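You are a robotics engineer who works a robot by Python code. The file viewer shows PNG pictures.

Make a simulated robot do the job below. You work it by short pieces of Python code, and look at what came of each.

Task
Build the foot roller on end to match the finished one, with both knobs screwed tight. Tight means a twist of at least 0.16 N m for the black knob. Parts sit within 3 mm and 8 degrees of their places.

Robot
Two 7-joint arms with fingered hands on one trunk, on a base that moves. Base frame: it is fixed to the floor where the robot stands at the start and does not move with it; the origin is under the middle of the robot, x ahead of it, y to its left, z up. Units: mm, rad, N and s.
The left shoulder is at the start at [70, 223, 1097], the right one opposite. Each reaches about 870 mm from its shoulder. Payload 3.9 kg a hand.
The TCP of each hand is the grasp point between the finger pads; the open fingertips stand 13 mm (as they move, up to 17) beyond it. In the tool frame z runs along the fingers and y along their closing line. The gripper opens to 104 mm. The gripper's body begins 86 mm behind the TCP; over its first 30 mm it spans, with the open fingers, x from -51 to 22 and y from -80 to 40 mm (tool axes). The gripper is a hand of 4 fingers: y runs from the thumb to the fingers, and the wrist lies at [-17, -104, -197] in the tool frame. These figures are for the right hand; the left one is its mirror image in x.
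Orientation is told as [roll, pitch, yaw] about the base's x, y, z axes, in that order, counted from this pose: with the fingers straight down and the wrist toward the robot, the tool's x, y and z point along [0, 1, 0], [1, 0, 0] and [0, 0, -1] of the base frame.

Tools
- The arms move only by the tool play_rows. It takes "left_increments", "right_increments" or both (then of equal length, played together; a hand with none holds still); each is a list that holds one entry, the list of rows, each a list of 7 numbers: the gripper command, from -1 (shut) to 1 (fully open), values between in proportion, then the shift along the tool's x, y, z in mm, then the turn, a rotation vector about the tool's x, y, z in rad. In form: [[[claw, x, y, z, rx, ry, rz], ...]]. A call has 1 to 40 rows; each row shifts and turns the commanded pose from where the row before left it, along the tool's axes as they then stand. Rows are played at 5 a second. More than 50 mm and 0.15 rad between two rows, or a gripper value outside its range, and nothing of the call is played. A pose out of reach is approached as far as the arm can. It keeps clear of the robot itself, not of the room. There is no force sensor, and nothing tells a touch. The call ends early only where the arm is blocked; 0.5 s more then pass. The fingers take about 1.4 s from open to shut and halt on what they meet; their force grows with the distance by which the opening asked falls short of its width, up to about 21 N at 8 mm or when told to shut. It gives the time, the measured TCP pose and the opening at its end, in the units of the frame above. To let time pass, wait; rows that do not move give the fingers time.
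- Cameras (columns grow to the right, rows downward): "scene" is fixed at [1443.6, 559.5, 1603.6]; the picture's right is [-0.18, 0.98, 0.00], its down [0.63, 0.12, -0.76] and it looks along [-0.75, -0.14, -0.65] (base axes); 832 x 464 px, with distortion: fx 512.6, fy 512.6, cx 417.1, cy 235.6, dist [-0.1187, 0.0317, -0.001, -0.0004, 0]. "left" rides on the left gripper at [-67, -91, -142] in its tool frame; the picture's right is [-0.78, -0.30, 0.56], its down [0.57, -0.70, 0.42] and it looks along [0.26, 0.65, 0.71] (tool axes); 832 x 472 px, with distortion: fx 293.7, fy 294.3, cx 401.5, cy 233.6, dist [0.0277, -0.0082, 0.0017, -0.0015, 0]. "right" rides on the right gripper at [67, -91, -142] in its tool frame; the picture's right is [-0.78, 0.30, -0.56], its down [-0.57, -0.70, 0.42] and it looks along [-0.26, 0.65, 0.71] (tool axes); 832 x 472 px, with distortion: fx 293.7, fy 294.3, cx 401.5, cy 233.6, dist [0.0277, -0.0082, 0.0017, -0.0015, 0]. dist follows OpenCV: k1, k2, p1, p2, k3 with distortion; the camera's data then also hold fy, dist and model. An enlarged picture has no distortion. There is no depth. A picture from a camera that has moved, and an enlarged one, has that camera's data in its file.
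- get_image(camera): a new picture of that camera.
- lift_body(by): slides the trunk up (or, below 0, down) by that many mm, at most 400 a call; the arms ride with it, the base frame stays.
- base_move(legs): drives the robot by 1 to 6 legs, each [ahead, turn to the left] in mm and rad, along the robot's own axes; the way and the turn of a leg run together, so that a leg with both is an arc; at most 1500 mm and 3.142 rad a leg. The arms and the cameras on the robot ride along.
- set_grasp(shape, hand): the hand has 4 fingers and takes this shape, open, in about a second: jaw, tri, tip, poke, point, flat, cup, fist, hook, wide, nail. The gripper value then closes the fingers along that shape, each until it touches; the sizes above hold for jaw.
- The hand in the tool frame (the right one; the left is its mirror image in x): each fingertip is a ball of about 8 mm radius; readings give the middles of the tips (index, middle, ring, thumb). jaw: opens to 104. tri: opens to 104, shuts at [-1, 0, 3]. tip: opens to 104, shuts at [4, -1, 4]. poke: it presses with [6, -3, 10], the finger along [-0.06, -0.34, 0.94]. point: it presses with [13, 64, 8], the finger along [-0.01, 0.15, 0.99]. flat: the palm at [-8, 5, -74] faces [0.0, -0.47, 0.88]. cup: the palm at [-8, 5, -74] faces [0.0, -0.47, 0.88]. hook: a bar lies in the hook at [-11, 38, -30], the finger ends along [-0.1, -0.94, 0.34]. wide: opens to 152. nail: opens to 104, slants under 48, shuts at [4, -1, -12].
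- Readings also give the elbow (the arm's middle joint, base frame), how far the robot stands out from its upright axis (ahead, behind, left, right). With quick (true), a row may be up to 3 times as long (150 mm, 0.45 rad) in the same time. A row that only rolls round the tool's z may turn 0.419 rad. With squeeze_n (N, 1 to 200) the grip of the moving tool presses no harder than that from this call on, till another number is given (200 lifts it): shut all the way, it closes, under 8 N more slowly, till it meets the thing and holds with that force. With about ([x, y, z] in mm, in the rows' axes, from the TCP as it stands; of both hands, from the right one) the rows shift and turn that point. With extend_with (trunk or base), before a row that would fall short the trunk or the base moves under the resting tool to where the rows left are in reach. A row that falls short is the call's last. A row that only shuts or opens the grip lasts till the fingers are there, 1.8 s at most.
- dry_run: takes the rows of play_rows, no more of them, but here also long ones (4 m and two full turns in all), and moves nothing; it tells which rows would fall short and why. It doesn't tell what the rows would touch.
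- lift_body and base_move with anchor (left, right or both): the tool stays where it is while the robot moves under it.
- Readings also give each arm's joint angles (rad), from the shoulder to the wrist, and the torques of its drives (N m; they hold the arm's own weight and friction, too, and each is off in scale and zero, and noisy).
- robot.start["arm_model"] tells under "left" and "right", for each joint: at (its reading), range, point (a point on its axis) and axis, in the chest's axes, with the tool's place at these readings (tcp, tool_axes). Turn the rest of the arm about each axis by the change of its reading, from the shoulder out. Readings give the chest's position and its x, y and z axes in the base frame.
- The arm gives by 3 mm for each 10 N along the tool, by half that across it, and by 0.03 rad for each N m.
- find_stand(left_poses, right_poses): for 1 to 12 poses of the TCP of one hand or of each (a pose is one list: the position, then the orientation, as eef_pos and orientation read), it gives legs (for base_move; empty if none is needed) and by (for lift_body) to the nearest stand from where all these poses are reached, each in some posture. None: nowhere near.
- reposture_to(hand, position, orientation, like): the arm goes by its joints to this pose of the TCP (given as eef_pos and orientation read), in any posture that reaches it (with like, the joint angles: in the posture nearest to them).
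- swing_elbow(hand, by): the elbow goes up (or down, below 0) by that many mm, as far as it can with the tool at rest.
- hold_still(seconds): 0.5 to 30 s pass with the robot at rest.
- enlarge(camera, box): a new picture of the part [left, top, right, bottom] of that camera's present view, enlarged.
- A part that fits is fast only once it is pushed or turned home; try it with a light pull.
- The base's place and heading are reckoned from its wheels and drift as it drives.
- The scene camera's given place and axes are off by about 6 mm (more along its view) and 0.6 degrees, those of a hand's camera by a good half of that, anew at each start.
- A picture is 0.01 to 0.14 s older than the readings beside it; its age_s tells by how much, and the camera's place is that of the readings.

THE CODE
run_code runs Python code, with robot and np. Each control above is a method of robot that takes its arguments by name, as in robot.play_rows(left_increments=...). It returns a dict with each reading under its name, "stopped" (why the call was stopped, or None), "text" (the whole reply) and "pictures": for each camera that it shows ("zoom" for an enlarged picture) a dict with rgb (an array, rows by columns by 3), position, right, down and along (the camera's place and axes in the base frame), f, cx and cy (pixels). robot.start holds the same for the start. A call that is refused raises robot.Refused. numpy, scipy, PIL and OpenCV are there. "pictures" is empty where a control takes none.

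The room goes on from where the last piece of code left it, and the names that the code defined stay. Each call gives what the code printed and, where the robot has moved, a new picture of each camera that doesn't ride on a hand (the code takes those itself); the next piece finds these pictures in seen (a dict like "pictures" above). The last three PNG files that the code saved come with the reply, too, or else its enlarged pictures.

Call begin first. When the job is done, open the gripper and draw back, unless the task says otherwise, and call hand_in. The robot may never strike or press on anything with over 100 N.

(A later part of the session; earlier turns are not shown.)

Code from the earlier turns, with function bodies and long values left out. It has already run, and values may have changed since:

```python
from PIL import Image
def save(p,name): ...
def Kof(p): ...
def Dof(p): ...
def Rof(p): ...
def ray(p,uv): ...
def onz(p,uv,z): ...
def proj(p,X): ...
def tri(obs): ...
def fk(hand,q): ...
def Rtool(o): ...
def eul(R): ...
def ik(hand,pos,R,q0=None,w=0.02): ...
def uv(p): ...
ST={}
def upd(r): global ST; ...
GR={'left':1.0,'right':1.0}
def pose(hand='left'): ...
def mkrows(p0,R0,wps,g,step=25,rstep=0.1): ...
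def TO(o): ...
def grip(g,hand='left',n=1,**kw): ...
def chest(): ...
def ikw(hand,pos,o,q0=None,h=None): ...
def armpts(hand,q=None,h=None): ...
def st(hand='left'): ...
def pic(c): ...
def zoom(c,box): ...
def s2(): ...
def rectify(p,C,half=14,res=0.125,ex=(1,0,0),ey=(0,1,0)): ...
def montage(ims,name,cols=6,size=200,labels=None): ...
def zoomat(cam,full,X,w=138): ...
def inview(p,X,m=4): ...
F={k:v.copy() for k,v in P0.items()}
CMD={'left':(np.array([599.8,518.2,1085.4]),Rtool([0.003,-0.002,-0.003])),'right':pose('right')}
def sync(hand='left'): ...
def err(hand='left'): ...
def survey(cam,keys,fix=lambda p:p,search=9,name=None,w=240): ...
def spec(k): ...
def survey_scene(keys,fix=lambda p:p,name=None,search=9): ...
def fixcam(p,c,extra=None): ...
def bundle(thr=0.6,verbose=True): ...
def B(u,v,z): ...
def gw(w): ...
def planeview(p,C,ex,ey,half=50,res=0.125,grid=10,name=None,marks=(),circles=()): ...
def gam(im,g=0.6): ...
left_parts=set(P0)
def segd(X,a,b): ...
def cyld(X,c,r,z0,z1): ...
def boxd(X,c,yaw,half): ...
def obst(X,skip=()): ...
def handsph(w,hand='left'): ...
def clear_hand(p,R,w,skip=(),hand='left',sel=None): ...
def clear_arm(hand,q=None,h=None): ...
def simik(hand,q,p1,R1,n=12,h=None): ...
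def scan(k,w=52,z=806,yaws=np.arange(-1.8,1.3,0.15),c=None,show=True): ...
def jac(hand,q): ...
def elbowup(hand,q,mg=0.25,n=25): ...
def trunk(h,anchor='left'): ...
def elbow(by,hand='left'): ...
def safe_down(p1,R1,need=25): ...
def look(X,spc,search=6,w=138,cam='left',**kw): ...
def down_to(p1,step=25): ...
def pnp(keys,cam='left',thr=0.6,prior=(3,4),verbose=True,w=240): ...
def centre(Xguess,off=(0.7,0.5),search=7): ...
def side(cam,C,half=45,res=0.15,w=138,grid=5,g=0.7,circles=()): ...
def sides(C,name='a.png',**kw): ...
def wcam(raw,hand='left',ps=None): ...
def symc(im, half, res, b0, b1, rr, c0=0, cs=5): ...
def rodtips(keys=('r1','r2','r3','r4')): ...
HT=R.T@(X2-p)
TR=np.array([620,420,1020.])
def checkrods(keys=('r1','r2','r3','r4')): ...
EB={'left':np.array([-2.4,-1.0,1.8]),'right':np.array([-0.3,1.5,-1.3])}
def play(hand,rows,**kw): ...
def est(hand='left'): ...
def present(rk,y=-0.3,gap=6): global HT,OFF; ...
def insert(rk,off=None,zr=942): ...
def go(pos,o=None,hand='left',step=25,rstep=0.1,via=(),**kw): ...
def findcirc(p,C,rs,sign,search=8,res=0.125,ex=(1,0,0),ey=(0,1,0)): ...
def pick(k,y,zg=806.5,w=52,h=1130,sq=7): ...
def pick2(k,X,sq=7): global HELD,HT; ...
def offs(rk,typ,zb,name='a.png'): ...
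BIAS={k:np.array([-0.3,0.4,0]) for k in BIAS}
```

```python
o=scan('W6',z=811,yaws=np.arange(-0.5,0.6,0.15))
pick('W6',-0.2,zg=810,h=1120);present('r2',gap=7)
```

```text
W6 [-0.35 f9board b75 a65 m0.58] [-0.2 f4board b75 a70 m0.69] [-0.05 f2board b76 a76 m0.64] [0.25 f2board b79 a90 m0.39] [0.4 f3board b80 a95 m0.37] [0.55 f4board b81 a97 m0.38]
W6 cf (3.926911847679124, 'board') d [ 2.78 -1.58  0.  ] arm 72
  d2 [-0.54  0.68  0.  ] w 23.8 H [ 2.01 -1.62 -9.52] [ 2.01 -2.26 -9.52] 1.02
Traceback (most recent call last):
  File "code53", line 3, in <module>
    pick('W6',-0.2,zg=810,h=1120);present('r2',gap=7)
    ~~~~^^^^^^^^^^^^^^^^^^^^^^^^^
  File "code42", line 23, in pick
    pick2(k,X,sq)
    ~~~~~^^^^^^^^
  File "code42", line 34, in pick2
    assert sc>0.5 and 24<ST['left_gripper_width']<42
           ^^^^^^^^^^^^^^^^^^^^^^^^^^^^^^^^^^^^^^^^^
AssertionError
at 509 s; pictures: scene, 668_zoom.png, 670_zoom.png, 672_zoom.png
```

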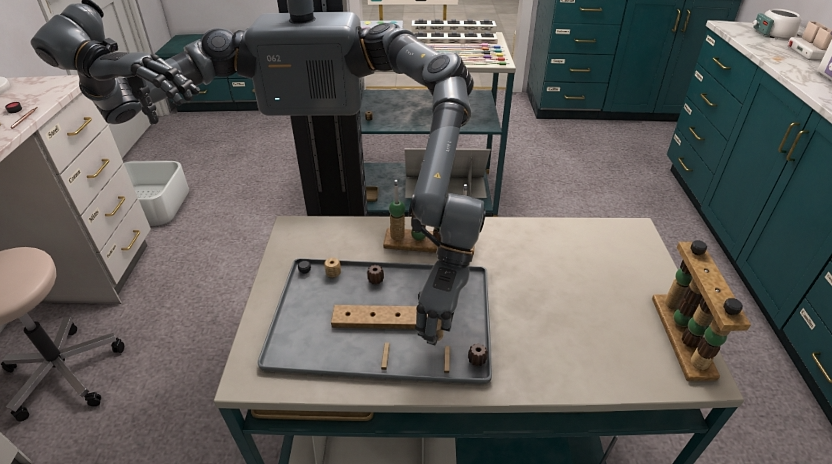

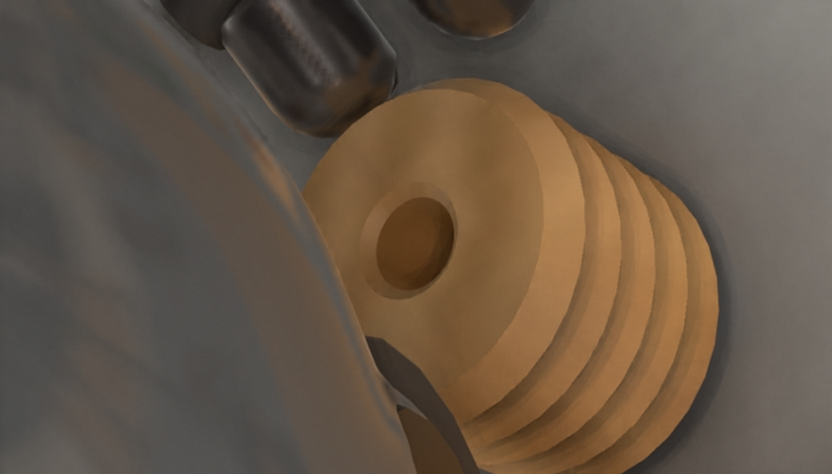

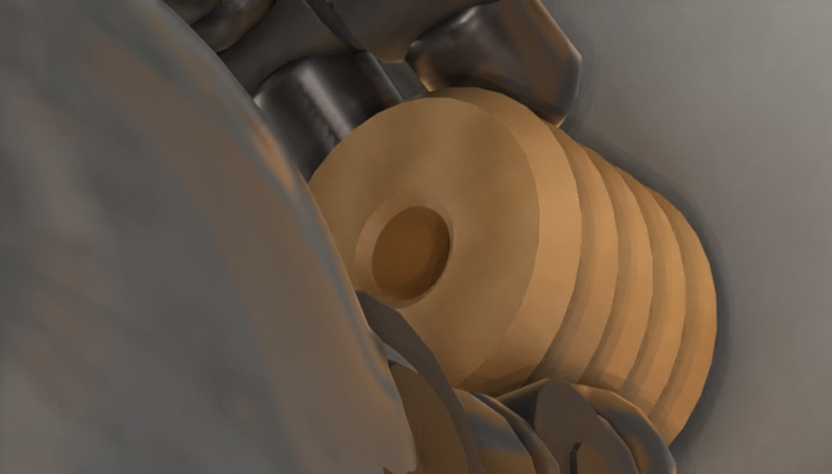

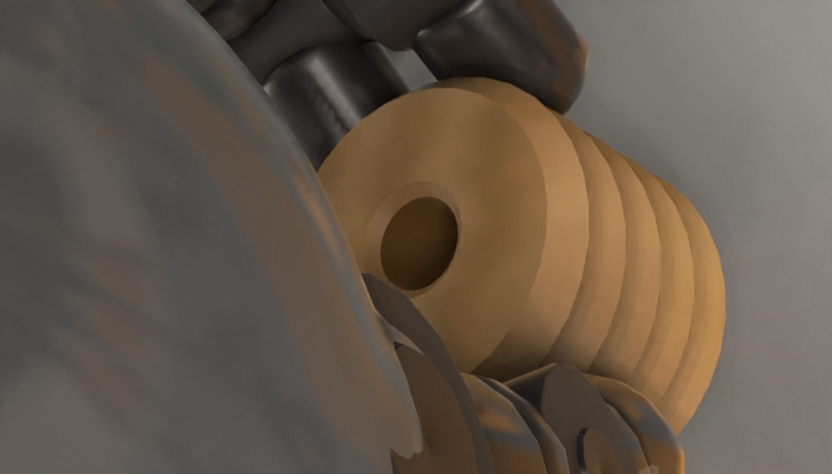

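```python
print(ST['left_fingertips'])
p=CMD['left'][0];go([p[0],p[1],1020]);present('r2',gap=8)
```

```text
[[-7.8, 18.0, 5.5], [11.0, 20.2, 3.9], [30.0, -3.9, -64.4], [-0.8, -25.7, 3.2]]
rods  r1:[0.1 0.1](0.99) r2:[-6.8  4.2](0.31) r3:[0. 0.](0.89) r4:[0.1 0. ](1.14)
r2 HT [ 2.29 -2.21 -9.52] pred [-0.03  0.18  0.  ] {'scene': (1.1, 0.87)} q [ 2.43  2.04 -1.76  2.21  2.01 -1.37  0.24]
at 520 s; pictures: scene, a.png
```

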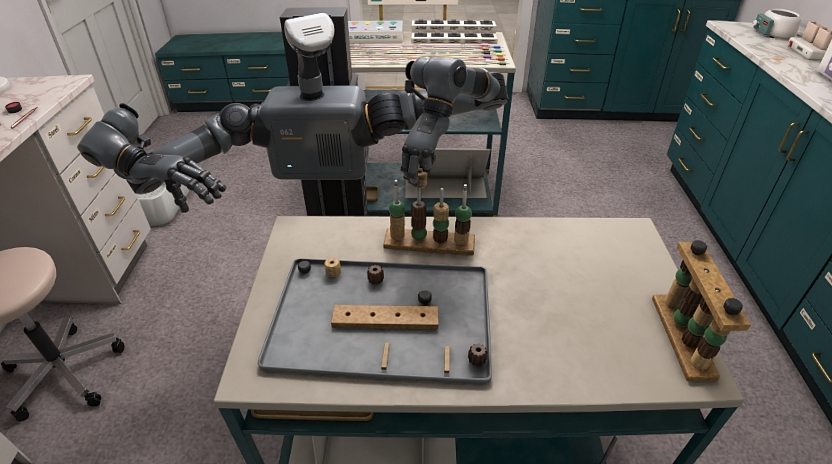

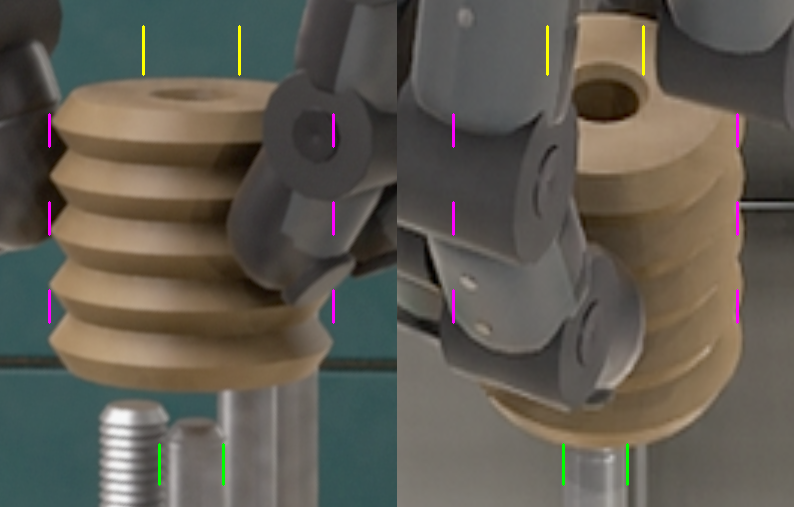

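```python
insert('r2',(-0.5,0.4),zr=942);checkrods()
go(TR)
k='D6'
for zg in (807,811):
  for y in (-0.1,0.1,0.3,0.5):
    s=f'{zg} {y} {clear_hand(np.r_[F[k][:2],zg],TO(y),50,[k],sel="f")}'
    for h in (1040,1080,1110):
        q,e=simik('left',[1.5,0.7,-2.0,0.8,1.7,-0.5,0.6],[F[k][0]+2,F[k][1],zg],TO(y),h=h)
        q=elbowup('left',q);s+=f' | {h}: e{e:.0f} up{clear_arm("left",q,h)[0]:.0f} q4 {q[3]:.2f}'
    print(s)
```

```text
ins dH [ 0.36 -0.11 -0.  ] 0.96 err [-1.73  0.93 -1.73]
rods  r1:[0.2 0.1](0.99) r2:[0. 0.](0.90) r3:[0.1 0.1](0.91) r4:[0.1 0. ](1.07)
807 -0.1 (5.384975834974618, 'rim') | 1040: e20 up22 q4 0.42 | 1080: e41 up35 q4 0.15 | 1110: e43 up43 q4 0.47
807 0.1 (1.3248101079022199, 'rim') | 1040: e2 up26 q4 0.40 | 1080: e6 up37 q4 0.38 | 1110: e14 up46 q4 0.43
807 0.3 (-3.104630495492634, 'rim') | 1040: e0 up49 q4 0.58 | 1080: e0 up53 q4 0.50 | 1110: e2 up52 q4 0.41
807 0.5 (-4.466292688110952, 'rim') | 1040: e0 up60 q4 0.72 | 1080: e0 up67 q4 0.63 | 1110: e0 up66 q4 0.54
811 -0.1 (7.695850084055042, 'rim') | 1040: e19 up24 q4 0.42 | 1080: e39 up37 q4 0.17 | 1110: e44 up50 q4 0.52
811 0.1 (3.965885172670049, 'rim') | 1040: e2 up29 q4 0.39 | 1080: e5 up39 q4 0.37 | 1110: e11 up51 q4 0.40
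811 0.3 (0.4720070970620025, 'rim') | 1040: e0 up52 q4 0.59 | 1080: e0 up56 q4 0.52 | 1110: e1 up54 q4 0.42
811 0.5 (-0.47750220739884774, 'rim') | 1040: e0 up62 q4 0.72 | 1080: e0 up70 q4 0.64 | 1110: e0 up71 q4 0.54
at 528 s; pictures: scene, 687_zoom.png, 691_zoom.png
```

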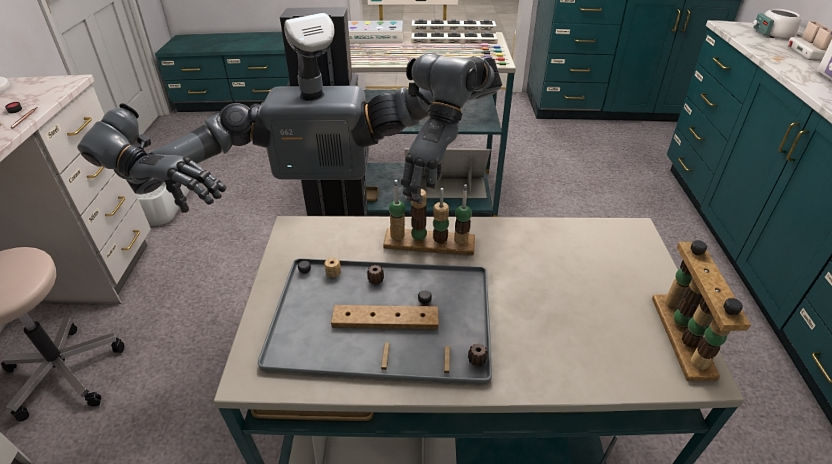

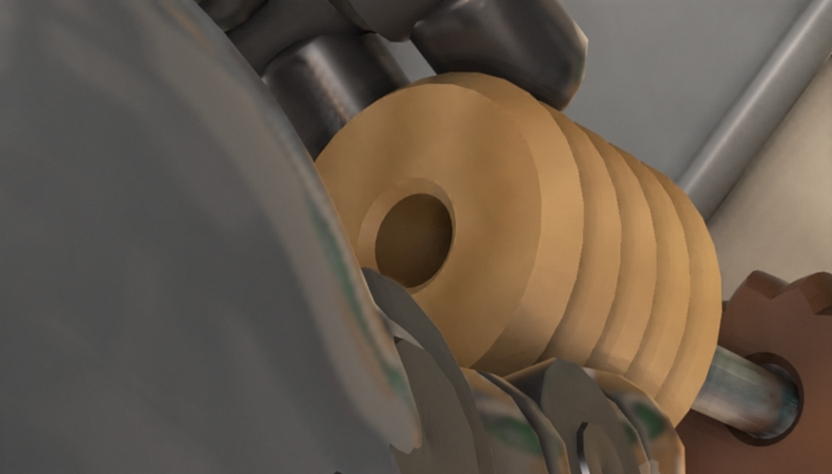

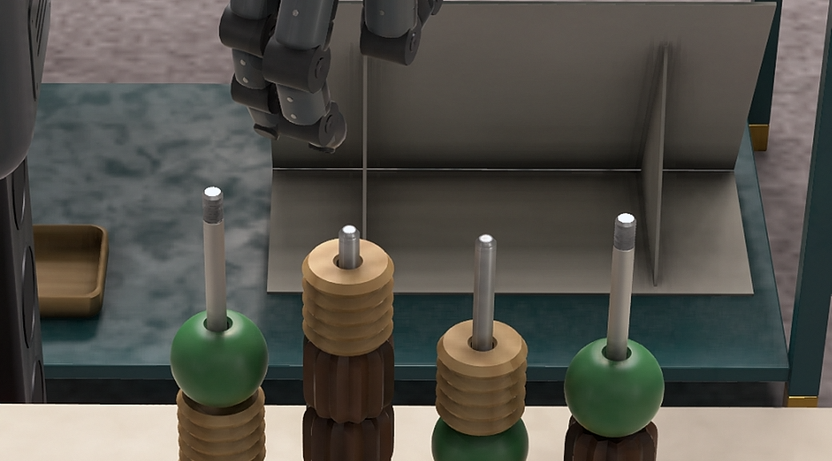

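```python
def pick2(k,X,sq=7):
    global HT,HELD
    X,sc,d2,z=centre(X,search=4);assert sc>0.42,sc
    if np.linalg.norm(d2)>0.9:go(CMD['left'][0]+d2)
    grip(-1,squeeze_n=sq)
    X1,sc,d3,z=centre(X,search=5);p,R=est();H1=R.T@(X1-p)
    go(CMD['left'][0]+[0,0,36],step=8)
    p,R=est();X2,sc,_,z=centre(p+R@H1,search=4);HT=R.T@(X2-p)
    print('  d2',d2,'w',ST['left_gripper_width'],'H',H1,HT,round(sc,2))
    left_parts.discard(k);HELD=k
    assert sc>0.5 and 21<ST['left_gripper_width']<42
trunk(1080);grip(gw(50));y=0.5
go([790,540,1000],y,rstep=0.12);elbow(150);st()
print(safe_down([F[k][0],F[k][1],900],TO(y)),safe_down([F[k][0],F[k][1],814],TO(y)))
assert safe_down([F[k][0],F[k][1],814],TO(y))[0]>30
go([F[k][0],F[k][1],900]);st();down_to([F[k][0],F[k][1],842]);st()
X,sc,d,z=centre(F[k]);print(sc,d);assert sc>0.5
p=CMD['left'][0]+d;go([p[0],p[1],838]);print(safe_down([p[0],p[1],814],TO(y)),clear_hand(np.r_[F[k][:2],814.5],TO(y),50,[k],sel="f"))
go([p[0],p[1],814.5-EB['left'][2]],step=8)
pick2(k,X)
p=CMD['left'][0];go([p[0],p[1],900]);go([790,540,1000]);go([720,500,1020]);present('r3',gap=7)
```

```text
left [786.3 542.  998.8] [-0.004, 0.006, 0.499] w 50.3 q [ 2.17  1.02 -2.52  1.25  2.07 -0.67  0.71] el [353.5, 417.9, 1269.7] h 1079.8
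(131.27890687259028, np.float64(0.0009361349409505551), array([ 1.75,  0.82, -2.31,  0.79,  2.14, -0.65,  0.55])) (74.01627241216926, np.float64(0.0063684525568366915), array([ 1.59,  0.74, -2.29,  0.71,  2.11, -0.54,  0.59]))
left [838.  567.6 898.3] [-0.002, 0.008, 0.502] w 50.3 q [ 1.69  0.89 -2.11  0.83  1.92 -0.7   0.62] el [408.7, 422.3, 1156.9] h 1081.0
  go err [-5.21  0.35 -2.3 ] [-6.39  3.34  2.01]
left [835.7 567.1 839.7] [-0.004, 0.006, 0.502] w 50.3 q [ 1.59  0.85 -2.1   0.81  1.87 -0.61  0.67] el [416.8, 421.8, 1131.8] h 1081.0
1.0239768028259277 [ 6.06 -1.38  0.  ]
  go err [-5.57  0.43 -0.6 ] [-4.64  4.3   2.01]
(63.78310135817084, np.float64(0.0027600451826345546), array([ 1.49,  0.74, -2.03,  0.61,  1.9 , -0.62,  0.58])) (3.017424179711643, 'rim')
  go err [-4.87  2.03 -2.52] [-7.35  5.1   2.02]
  go err [-4.98  3.29 -1.52] [-4.64  4.3   2.01]
  d2 [-1.08 -0.56  0.  ] w 29.0 H [ 0.4  -0.74 -4.34] [ 0.44 -0.29 -4.34] 1.12
  trunk err [-4.1  0.1  1.9] [-2.64  5.    2.01]
rods  r1:[0.2 0.1](0.99) r2:[-5.5  4.9](0.43) r3:[0. 0.](0.88) r4:[0.1 0. ](1.14)
r3 HT [ 0.29 -0.76 -4.34] pred [ 0.23 -0.08  0.  ] {'scene': (0.5, 0.54)} q [ 2.47  2.08 -1.82  2.08  2.02 -1.43  0.08]
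at 554 s; pictures: scene, a.png
```

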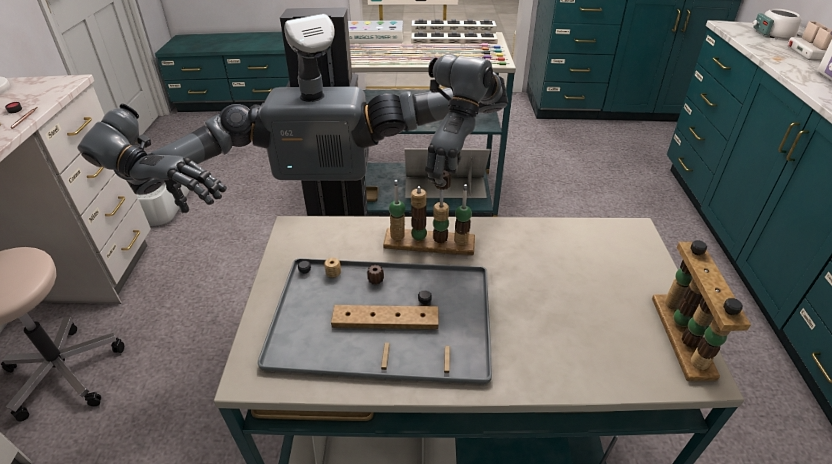

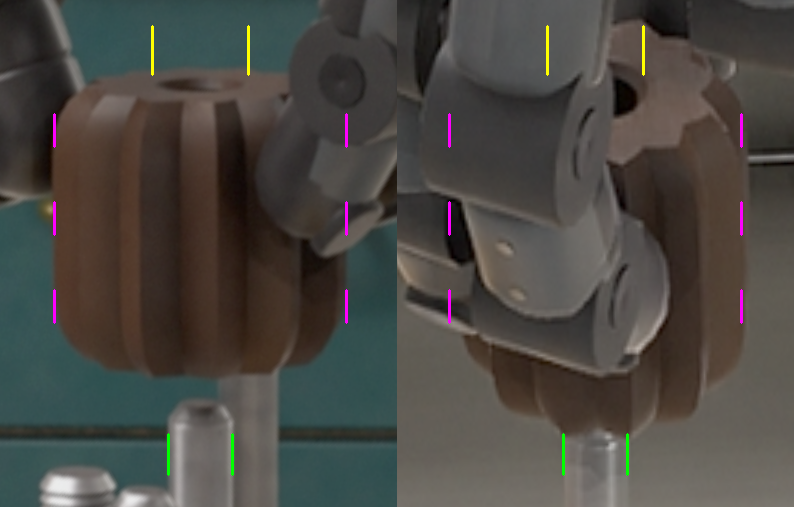

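```python
insert('r3',(0,0.4),zr=944);checkrods()
def pick(k,y,zg=806.5,w=52,h=1130,sq=7):
    if abs(ST['chest position'][2]-h)>25:
        go(TR);trunk(h)
    if abs(GR['left']-gw(w))>0.01:grip(gw(w))
    cf=clear_hand(np.r_[F[k][:2],zg],TO(y),w,[k],sel='f');cb=clear_hand(np.r_[F[k][:2],zg],TO(y),w,[k],sel='b')
    assert cf[0]>1.4 and cb[0]>15,(cf,cb)
    go([F[k][0],F[k][1],1020],y,rstep=0.12)
    if safe_down(np.r_[F[k][:2],zg],TO(y))[0]<50:elbow(150)
    down_to([F[k][0]-EB['left'][0],F[k][1]-EB['left'][1],842])
    X,sc,d,z=centre(F[k])
    assert sc>0.5,('not found',sc)
    p=CMD['left'][0]+d;go([p[0],p[1],838]);ca=safe_down([p[0],p[1],zg],TO(y));assert ca[0]>22,ca
    go([p[0],p[1],zg-EB['left'][2]],step=8);print(k,'cf',cf,'cb',cb,'d',d,'arm',round(ca[0]))
    pick2(k,X,sq);p=CMD['left'][0];go([p[0],p[1],1020])
o=scan('D1',yaws=np.arange(-1.9,-1.2,0.1))
pick('D1',-1.7);present('r1',gap=7)
```

```text
ins dH [0. 0. 0.] 0.98 err [-2.89 -0.81 -0.07]
  go err [-5.59  0.09  0.1 ] [-2.06  6.91  2.01]
rods  r1:[0.1 0.1](0.99) r2:[0. 0.](0.87) r3:[ 0.  -0.1](0.90) r4:[0.1 0. ](1.15)
D1 [-1.9 f10rim b69 a27 m0.18] [-1.8 f13rim b59 a26 m0.18] [-1.7 f15rim b48 a25 m0.18] [-1.6 f18rim b38 a25 m0.19] [-1.5 f22rim b28 a24 m0.21] [-1.4 f25rim b19 a24 m0.24]
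  trunk err [-3.5  0.3  0.9] [-3.59  5.3   0.01]
  go err [-5.45  0.6   1.21] [-5.95  0.75  7.  ]
D1 cf (15.51284163868344, 'rim') cb (48.460979620038586, 'r2') d [-0.73  0.29  0.  ] arm 77
  d2 [0.86 0.98 0.  ] w 28.9 H [  0.45  -1.41 -13.32] [  0.73  -1.19 -13.32] 1.25
  trunk err [-4.1  0.6  0.7] [-3.16 -0.08  4.  ]
rods  r1:[0.1 0.1](0.98) r2:[-1.2  5.2](0.52) r3:[0. 0.](0.87) r4:[0.1 0. ](1.14)
r1 HT [  0.93  -1.39 -13.32] pred [0.27 0.16 0.  ] {'scene': (0.4, 1.12)} q [ 2.25  1.96 -1.53  2.27  2.04 -1.33  0.38]
at 590 s; pictures: scene, a.png
```

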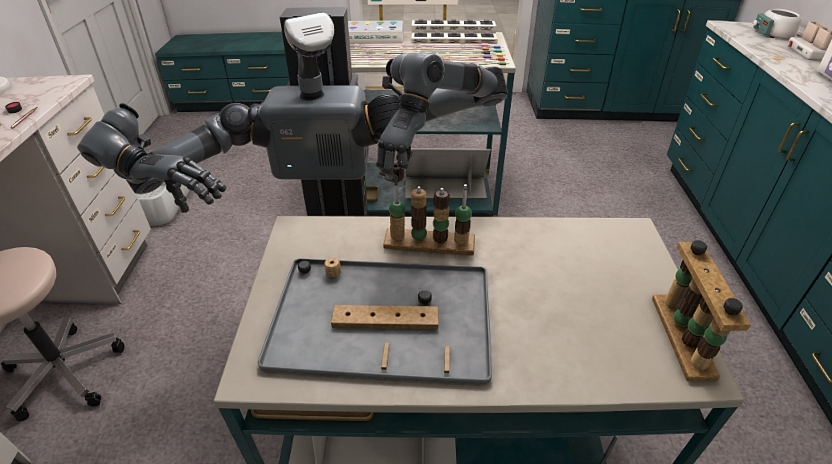

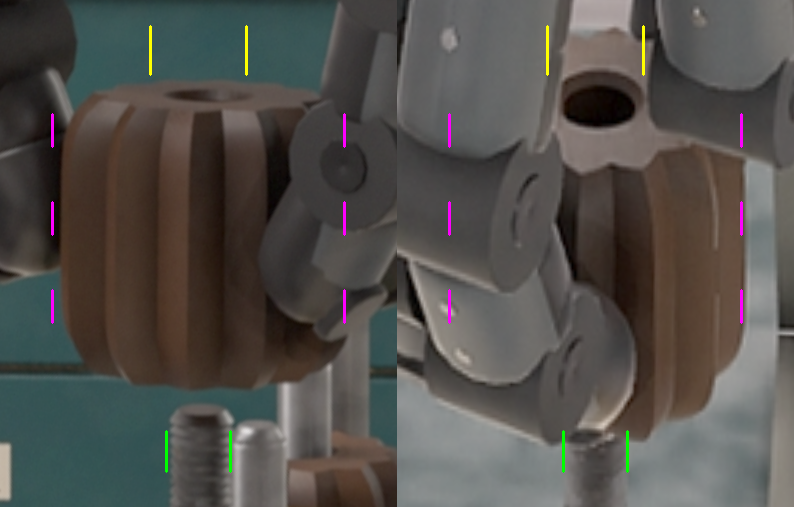

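```python
insert('r1',(0.6,0.3),zr=947);checkrods()
o=scan('W1',z=808,yaws=np.arange(-1.9,1.3,0.15))
```

```text
ins dH [0. 0. 0.] 1.14 err [-3.31 -0.48  1.99]
  go err [-5.01 -2.28  0.  ] [-3.16 -0.08  4.  ]
rods  r1:[0.2 0.1](1.00) r2:[0.  0.1](0.92) r3:[0.  0.1](0.85) r4:[0.1 0. ](1.04)
W1 [-1.6 f3K1 b32 a16 m0.37] [-1.45 f4K1 b26 a15 m0.42] [-1.3 f3K1 b25 a12 m0.5] [-1.15 f3K1 b30 a8 m0.59] [-1.0 f3rim b41 a5 m0.54] [1.25 f4rim b77 a54 m0.28]
at 597 s; pictures: scene, 757_zoom.png, 761_zoom.png
```

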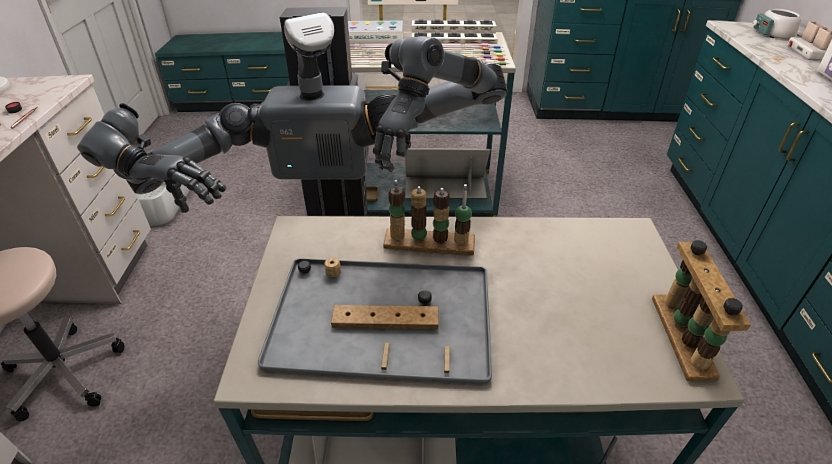

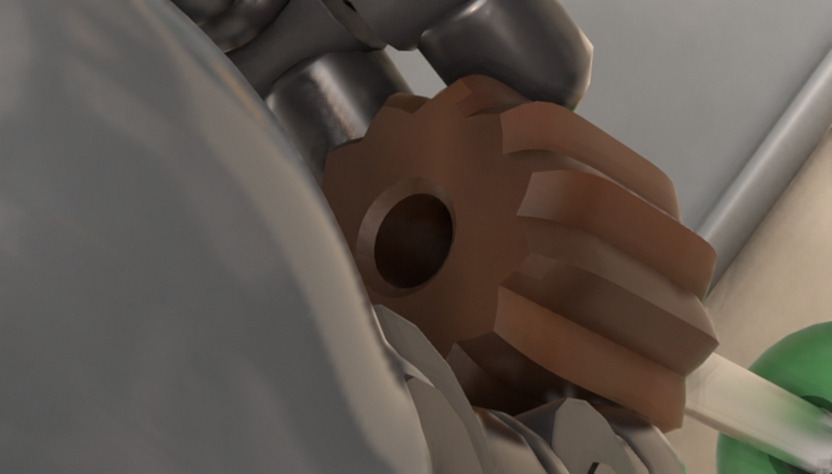

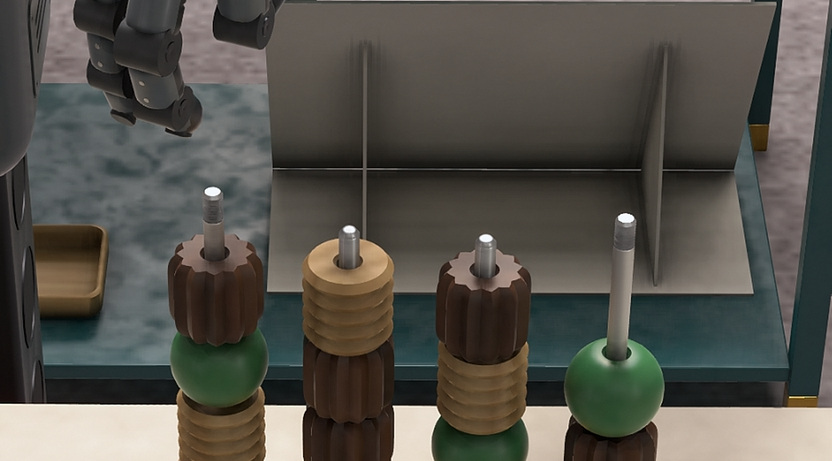

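```python
best=max([t for t in scan('W1',z=811,yaws=np.arange(-1.9,0.8,0.1),show=False) if t[3]>30],key=lambda t:t[1]);print(best)
pick('W1',best[0],zg=811);present('r4',gap=7)
```

```text
(np.float64(-1.1), 6, 'K1', 34, 9, np.float64(0.6))
  trunk err [-4.6 -0.9  1.2] [-3.16 -0.08  4.  ]
  go err [-4.32 -0.83  3.3 ] [-4.93  0.84  8.99]
W1 cf (6.008701680869237, 'K1') cb (34.124333561011255, 'r1') d [-1.88 -0.36  0.  ] arm 51
  d2 [0.65 0.47 0.  ] w 25.4 H [ 2.13 -2.44 -7.93] [ 2.47 -2.82 -7.93] 0.83
  go err [-4.52  0.57  4.7 ] [-2.72  3.1   7.  ]
  trunk err [-3.6 -0.6  3.6] [-1.11  6.62  4.01]
rods  r1:[0.1 0.1](0.98) r2:[-4.6  3.6](0.29) r3:[0. 0.](0.88) r4:[0.1 0. ](1.14)
  go err [-6.2  -0.81  4.7 ] [-2.28  2.79  3.  ]
  go err [-4.15 -0.9   3.86] [-1.69  4.7   4.01]
r4 HT [ 2.39 -2.67 -7.93] pred [ 0.34 -0.04  0.  ] {'scene': (0.7, 0.5)} q [ 2.44  2.06 -1.8   1.93  2.04 -1.47 -0.05]
at 628 s; pictures: scene, a.png
```

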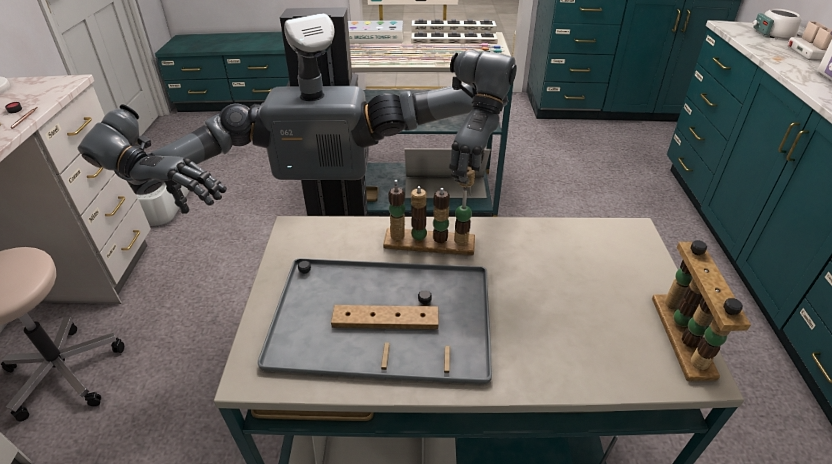

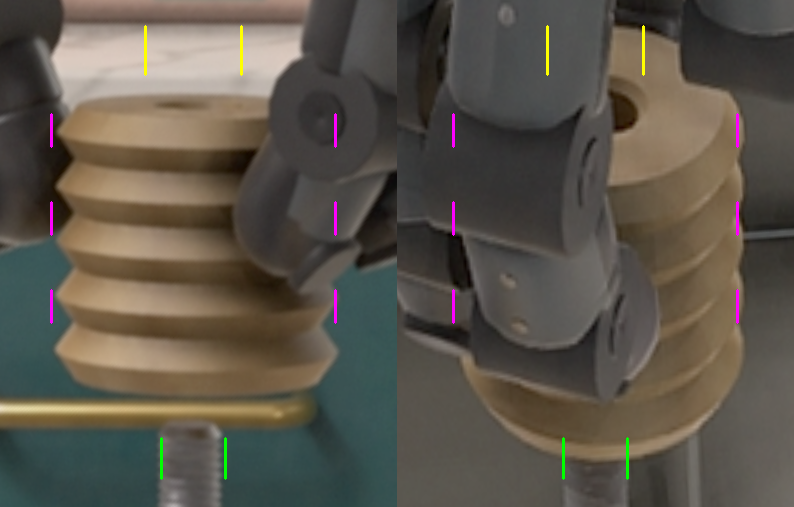

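```python
def resync(hand='left'):
    CMD[hand]=(CMD[hand][0]+EB[hand],CMD[hand][1]);EB[hand]=np.zeros(3)
resync()
insert('r4',(0.5,0.8),zr=948);checkrods()
go([600,560,1040])
save(look([510,420,880],None,cam='scene',w=170),'a.png')
bc=(F['b1']+F['b4'])/2
save(look(bc,None,cam='right',w=170),'b.png')
save(look(bc,None,cam='scene',w=138),'c.png')
```

```text
ins dH [ 0.74  0.3  -0.  ] 0.94 err [ 0.09 -0.86  0.24]
rods  r1:[0.1 0.1](0.99) r2:[0. 0.](0.85) r3:[0. 0.](0.84) r4:[0.1 0. ](1.13)
at 636 s; pictures: scene, a.png, b.png, c.png
```

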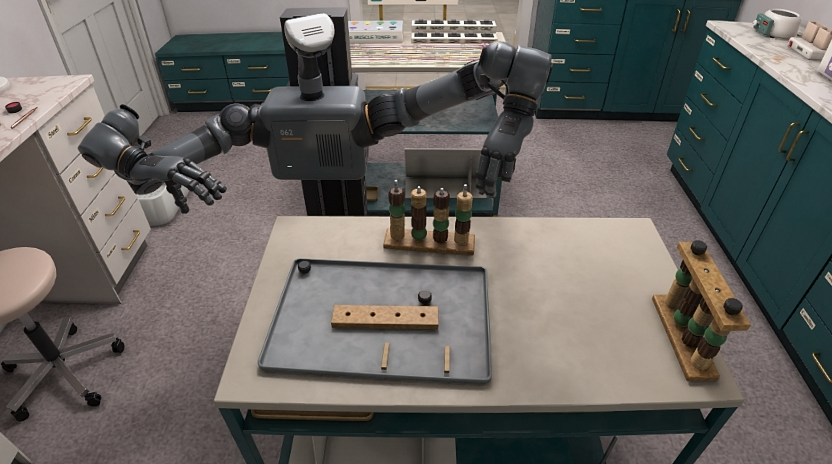

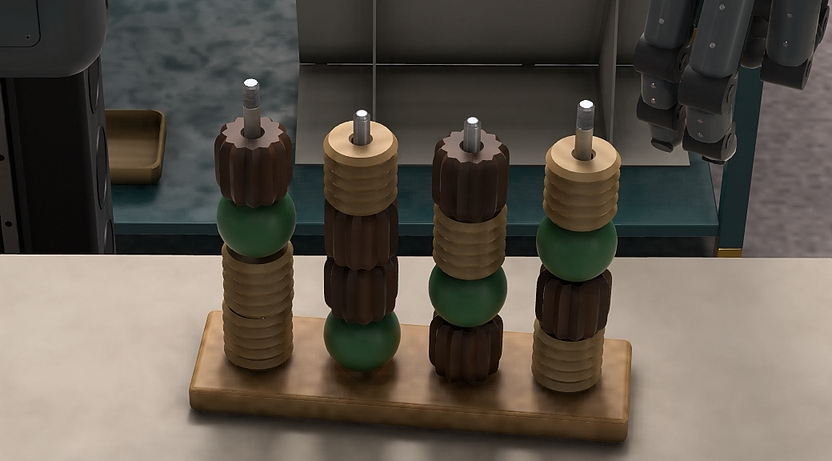

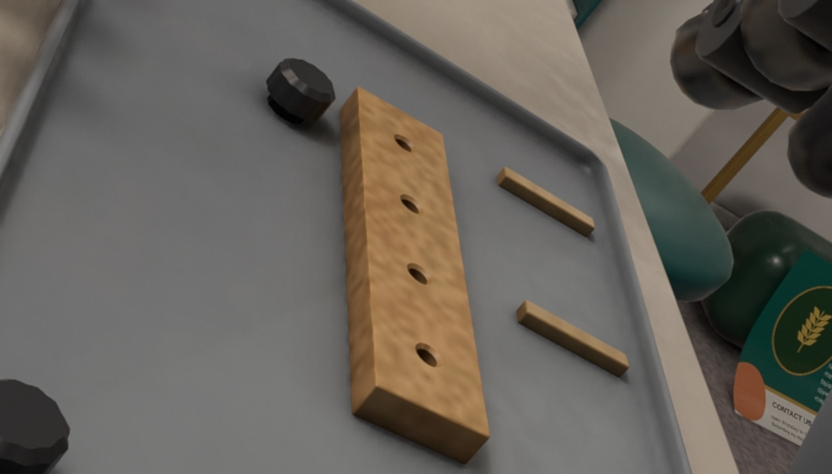

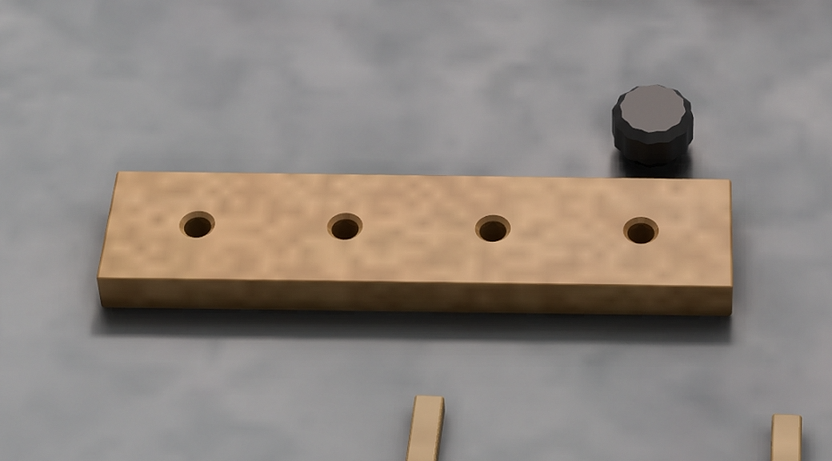

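```python
BH=([4.75],1)
go(TR);trunk(1130);resync();grip(gw(66))
yb=np.arctan2(-(F['b4']-F['b1'])[0],(F['b4']-F['b1'])[1]);print(yb,bc)
print(clear_hand(np.r_[bc[:2],799.5],TO(yb),66,['board'],sel='f'),clear_hand(np.r_[bc[:2],799.5],TO(yb),66,['board'],sel='b'))
go([bc[0],bc[1],1020],yb)
if safe_down(np.r_[bc[:2],800],TO(yb))[0]<50:elbow(150)
down_to([bc[0],bc[1],830]);st();print(EB)
def bholes(G,keys=('b1','b2','b3','b4'),cam='left',search=5,**kw):
    o={}
    for k in keys:
        X,sc,vis,z=look(G[k],BH,search,cam=cam,**kw);o[k]=(X,sc,z)
    return o
o=bholes(F)
for kk,v in o.items():print(kk,v[0]-F[kk],v[1])
save(pic('left'),'left.png')
```

```text
0.1549119113363994 [769.94 369.18 800.16]
(8.166492218439238, 'stick') (81.17222614206376, 'K2')
left [772.1 368.  828. ] [-0.005, 0.002, 0.154] w 65.3 q [ 1.68  1.05 -2.17  1.63  0.96 -0.47  1.45] el [375.9, 456.0, 1211.2] h 1131.2
{'left': array([ 1.34, -0.52, -1.87]), 'right': array([-1.52,  1.99, -7.2 ])}
b1 [0.5  0.38 0.  ] 0.98601895570755
b2 [0.62 0.12 0.  ] 0.8834608197212219
b3 [0.38 0.   0.  ] 0.2606719732284546
b4 [1.12 4.75 0.  ] 0.09205816686153412
at 648 s; pictures: scene, left.png
```

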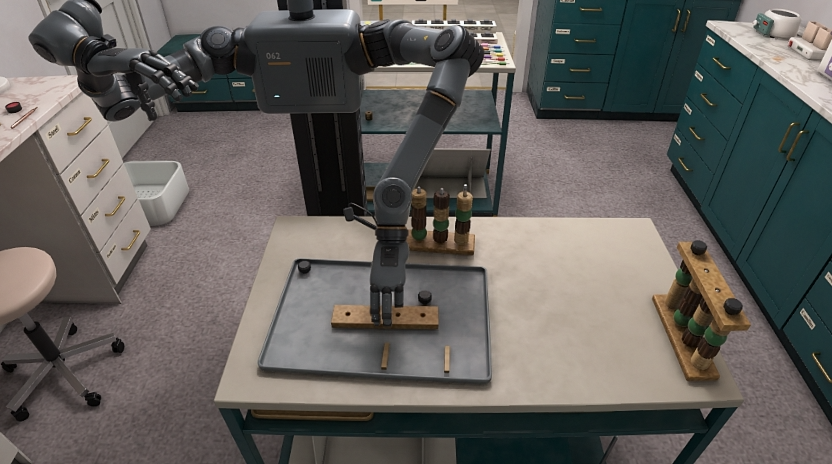

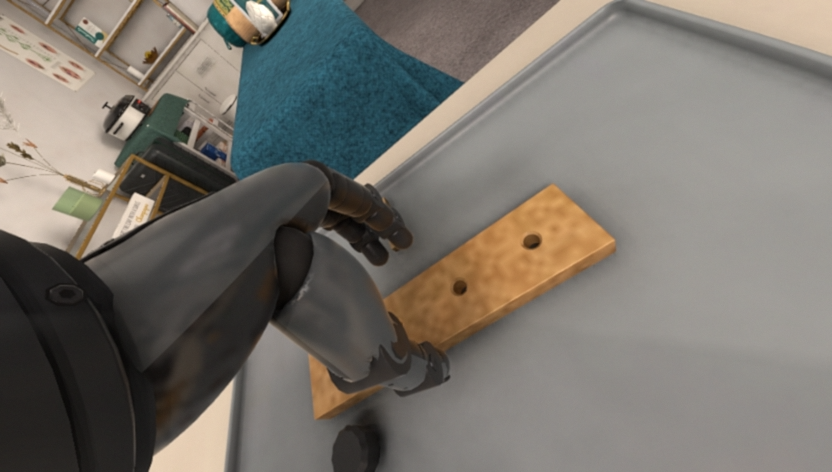

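```python
resync()
t=bc+[0.55,0.25,0]
go([t[0],t[1],822],yb);go([t[0],t[1],800-EB['left'][2]],step=5);st();print(EB)
grip(-1,squeeze_n=16);print(ST['left_gripper_width'],ST['left_fingertips'])
o=bholes(F,('b1','b2'));p,R=est();BT={k:R.T@(v[0]-p) for k,v in o.items()};print(BT,[v[1] for v in o.values()])
go(CMD['left'][0]+[0,0,35],step=6);print(ST['left_gripper_width'],ST['left_fingertips'])
p,R=est();o=bholes({k:p+R@v for k,v in BT.items()},('b1','b2'));BT2={k:R.T@(v[0]-p) for k,v in o.items()};print(BT2,[v[1] for v in o.values()])
save(look(p,None,cam='scene',w=160),'a.png')
```

```text
left [771.8 369.9 800.3] [-0.005, 0.0, 0.154] w 65.3 q [ 1.59  1.02 -2.15  1.58  0.88 -0.46  1.49] el [386.5, 457.8, 1189.5] h 1131.1
{'left': array([0.19, 0.43, 1.03]), 'right': array([-1.52,  1.99, -7.2 ])}
45.4 [[-9.4, 30.0, 4.3], [10.8, 30.4, 3.4], [29.9, -7.3, -55.2], [0.0, -32.0, 2.8]]
{'b1': array([-77.97,  -1.51,   0.5 ]), 'b2': array([-26.62,  -1.78,   0.18])} [0.927815318107605, 0.9475951194763184]
44.1 [[-8.7, 30.1, 4.1], [11.1, 30.2, 3.4], [29.2, -4.3, -64.3], [-0.5, -30.7, 2.6]]
{'b1': array([-77.9 ,  -1.12,   0.5 ]), 'b2': array([-26.45,  -1.25,   0.18])} [0.9618339538574219, 0.9013997912406921]
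at 653 s; pictures: scene, a.png
```

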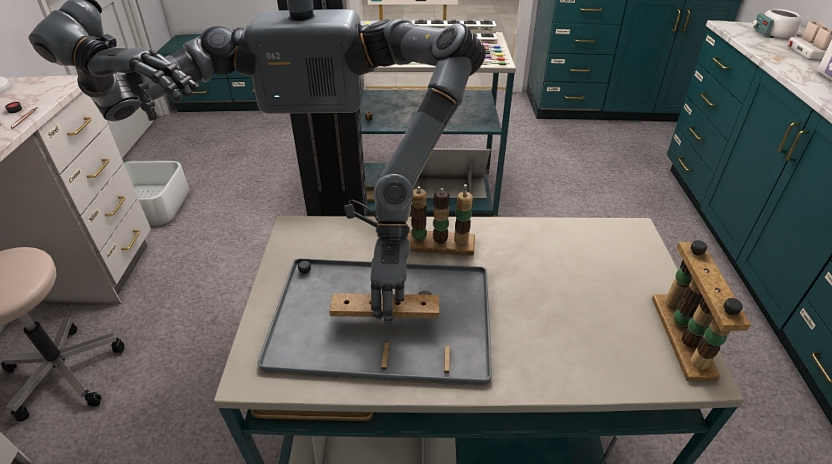

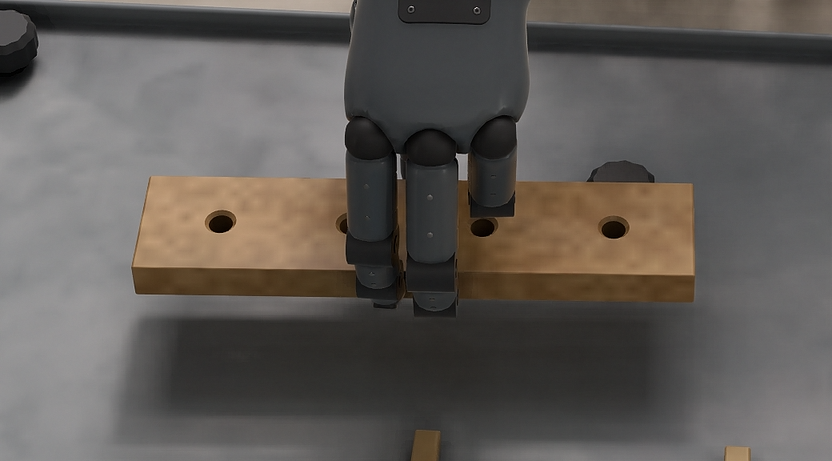

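```python
BOARD_ON_TRAY=False
p=CMD['left'][0];go([p[0],p[1],1030],step=20);go([620,420,1030],0.058,step=20);trunk(900)
rc=(F['r1']+F['r4'])/2;print(rc,(F['r2']+F['r3'])/2)
rows=mkrows(*CMD['left'],[([rc[0],rc[1],1020],TO(0.058)),([rc[0],rc[1],943],TO(0.058))],-1)
print(robot.dry_run(left_increments=[rows])['text'])
go([rc[0]+1.2,rc[1],1020],0.058,step=15);st();print(EB,err())
checkrods()
p,R=est();o=bholes({k:p+R@v for k,v in BT2.items()},('b1','b2'));BT3={k:R.T@(v[0]-p) for k,v in o.items()};print(BT3,[v[1] for v in o.values()])
save(pic('left'),'left.png');save(look(p-[0,0,40],None,cam='scene',w=150),'a.png');save(look(p-[0,0,40],None,cam='right',w=150),'b.png')
```

```text
trunk err [ 0.6 -1.   3.8] [-4.93 -1.29  2.  ]
[511.59 421.16 960.97] [510.98 420.99 947.26]
every row is in reach
left fingertips at the last pose, as now bent (base frame): [[541.0, 414.0, 942.0], [540.0, 434.0, 943.0], [504.0, 451.0, 1010.0], [480.0, 419.0, 943.0]]
left [ 512.2  421.  1022.2] [-0.005, -0.003, 0.06] w 43.8 q [ 2.5   1.98 -1.72  2.13  1.88 -1.53  0.56] el [127.3, 520.5, 1017.9] h 900.6
{'left': array([-0.45,  0.53,  1.86]), 'right': array([-1.52,  1.99, -7.2 ])} (array([-0.59, -0.16,  2.2 ]), array([-4.81, -3.29,  1.99]))
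rods  r1:[0.2 0.1](1.09) r2:[0.1 0.1](0.98) r3:[0. 0.](0.97) r4:[0.1 0. ](1.16)
{'b1': array([-77.63,  -1.48,   0.49]), 'b2': array([-26.43,  -1.5 ,   0.18])} [0.6828888058662415, 0.6600614786148071]
at 663 s; pictures: scene, left.png, a.png, b.png
```

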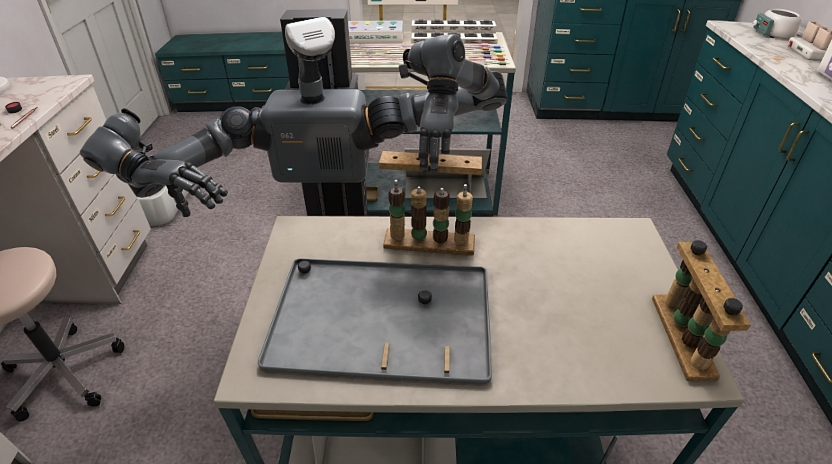

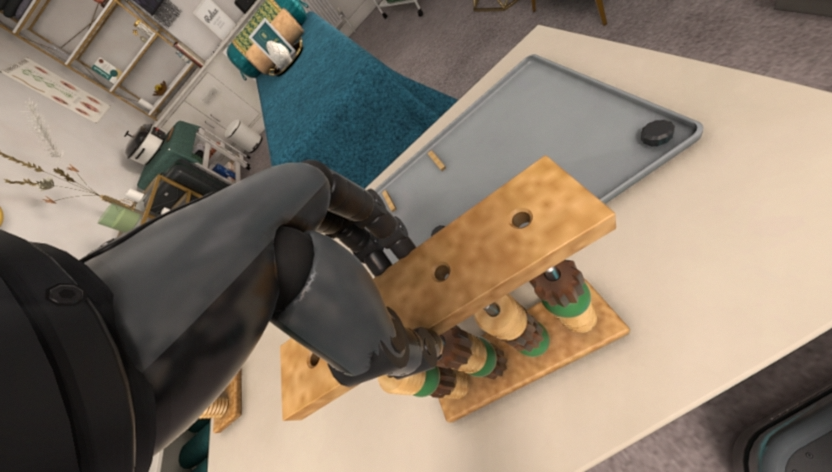

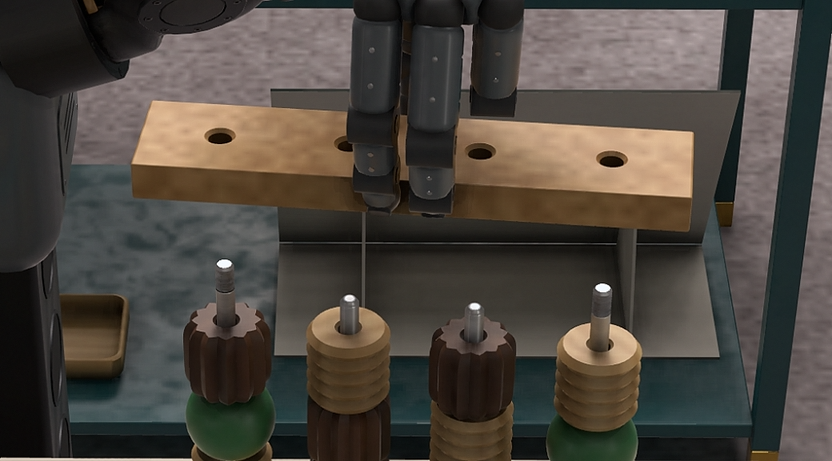

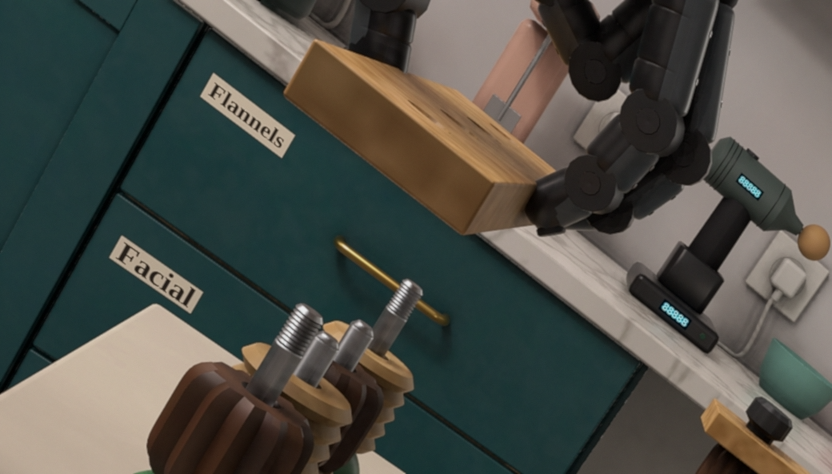

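```python
resync()
BT3['b4']=BT3['b1']+(BT3['b2']-BT3['b1'])*155.5/np.linalg.norm(BT3['b2']-BT3['b1']);print(BT3)
go([rc[0]+1.2,rc[1],984],0.058,step=6)
def bcheck(name='a.png'):
    p,R=est();G={k:p+R@v for k,v in BT3.items()}
    o=bholes(G,('b1','b4'),cam='scene')
    for kk,rk in(('b1','r1'),('b4','r4')):print(kk,'pred',G[kk]-F[rk],'scene',o[kk][0]-F[rk],round(o[kk][1],2))
    EB['right']=err('right')[0]
    ax=np.array([-0.0583,0.9983,0]);ex=np.array([0.9983,0.0583,0])
    z=look(np.r_[F['r1'][:2],G['b1'][2]-15],None,cam='right',w=138);z=dict(z);z['rgb']=gam(z['rgb'],0.7)
    a=planeview(z,np.r_[F['r1'][:2],G['b1'][2]-14.3]-ax*32,ex,[0,0,-1],36,0.12,5)
    b=planeview(z,F['r1'],ex,[0,0,-1],36,0.12,5)
    Image.fromarray(np.hstack([a,b])).save(name)
bcheck()
```

```text
{'b1': array([-77.63,  -1.48,   0.49]), 'b2': array([-26.43,  -1.5 ,   0.18]), 'b4': array([77.86, -1.53, -0.46])}
b1 pred [-0.24  0.6  22.68] scene [ 2.01  0.85 22.68] 1.01
b4 pred [-0.55  0.57 22.88] scene [ 2.2   0.69 22.88] 1.06
at 665 s; pictures: scene, a.png
```

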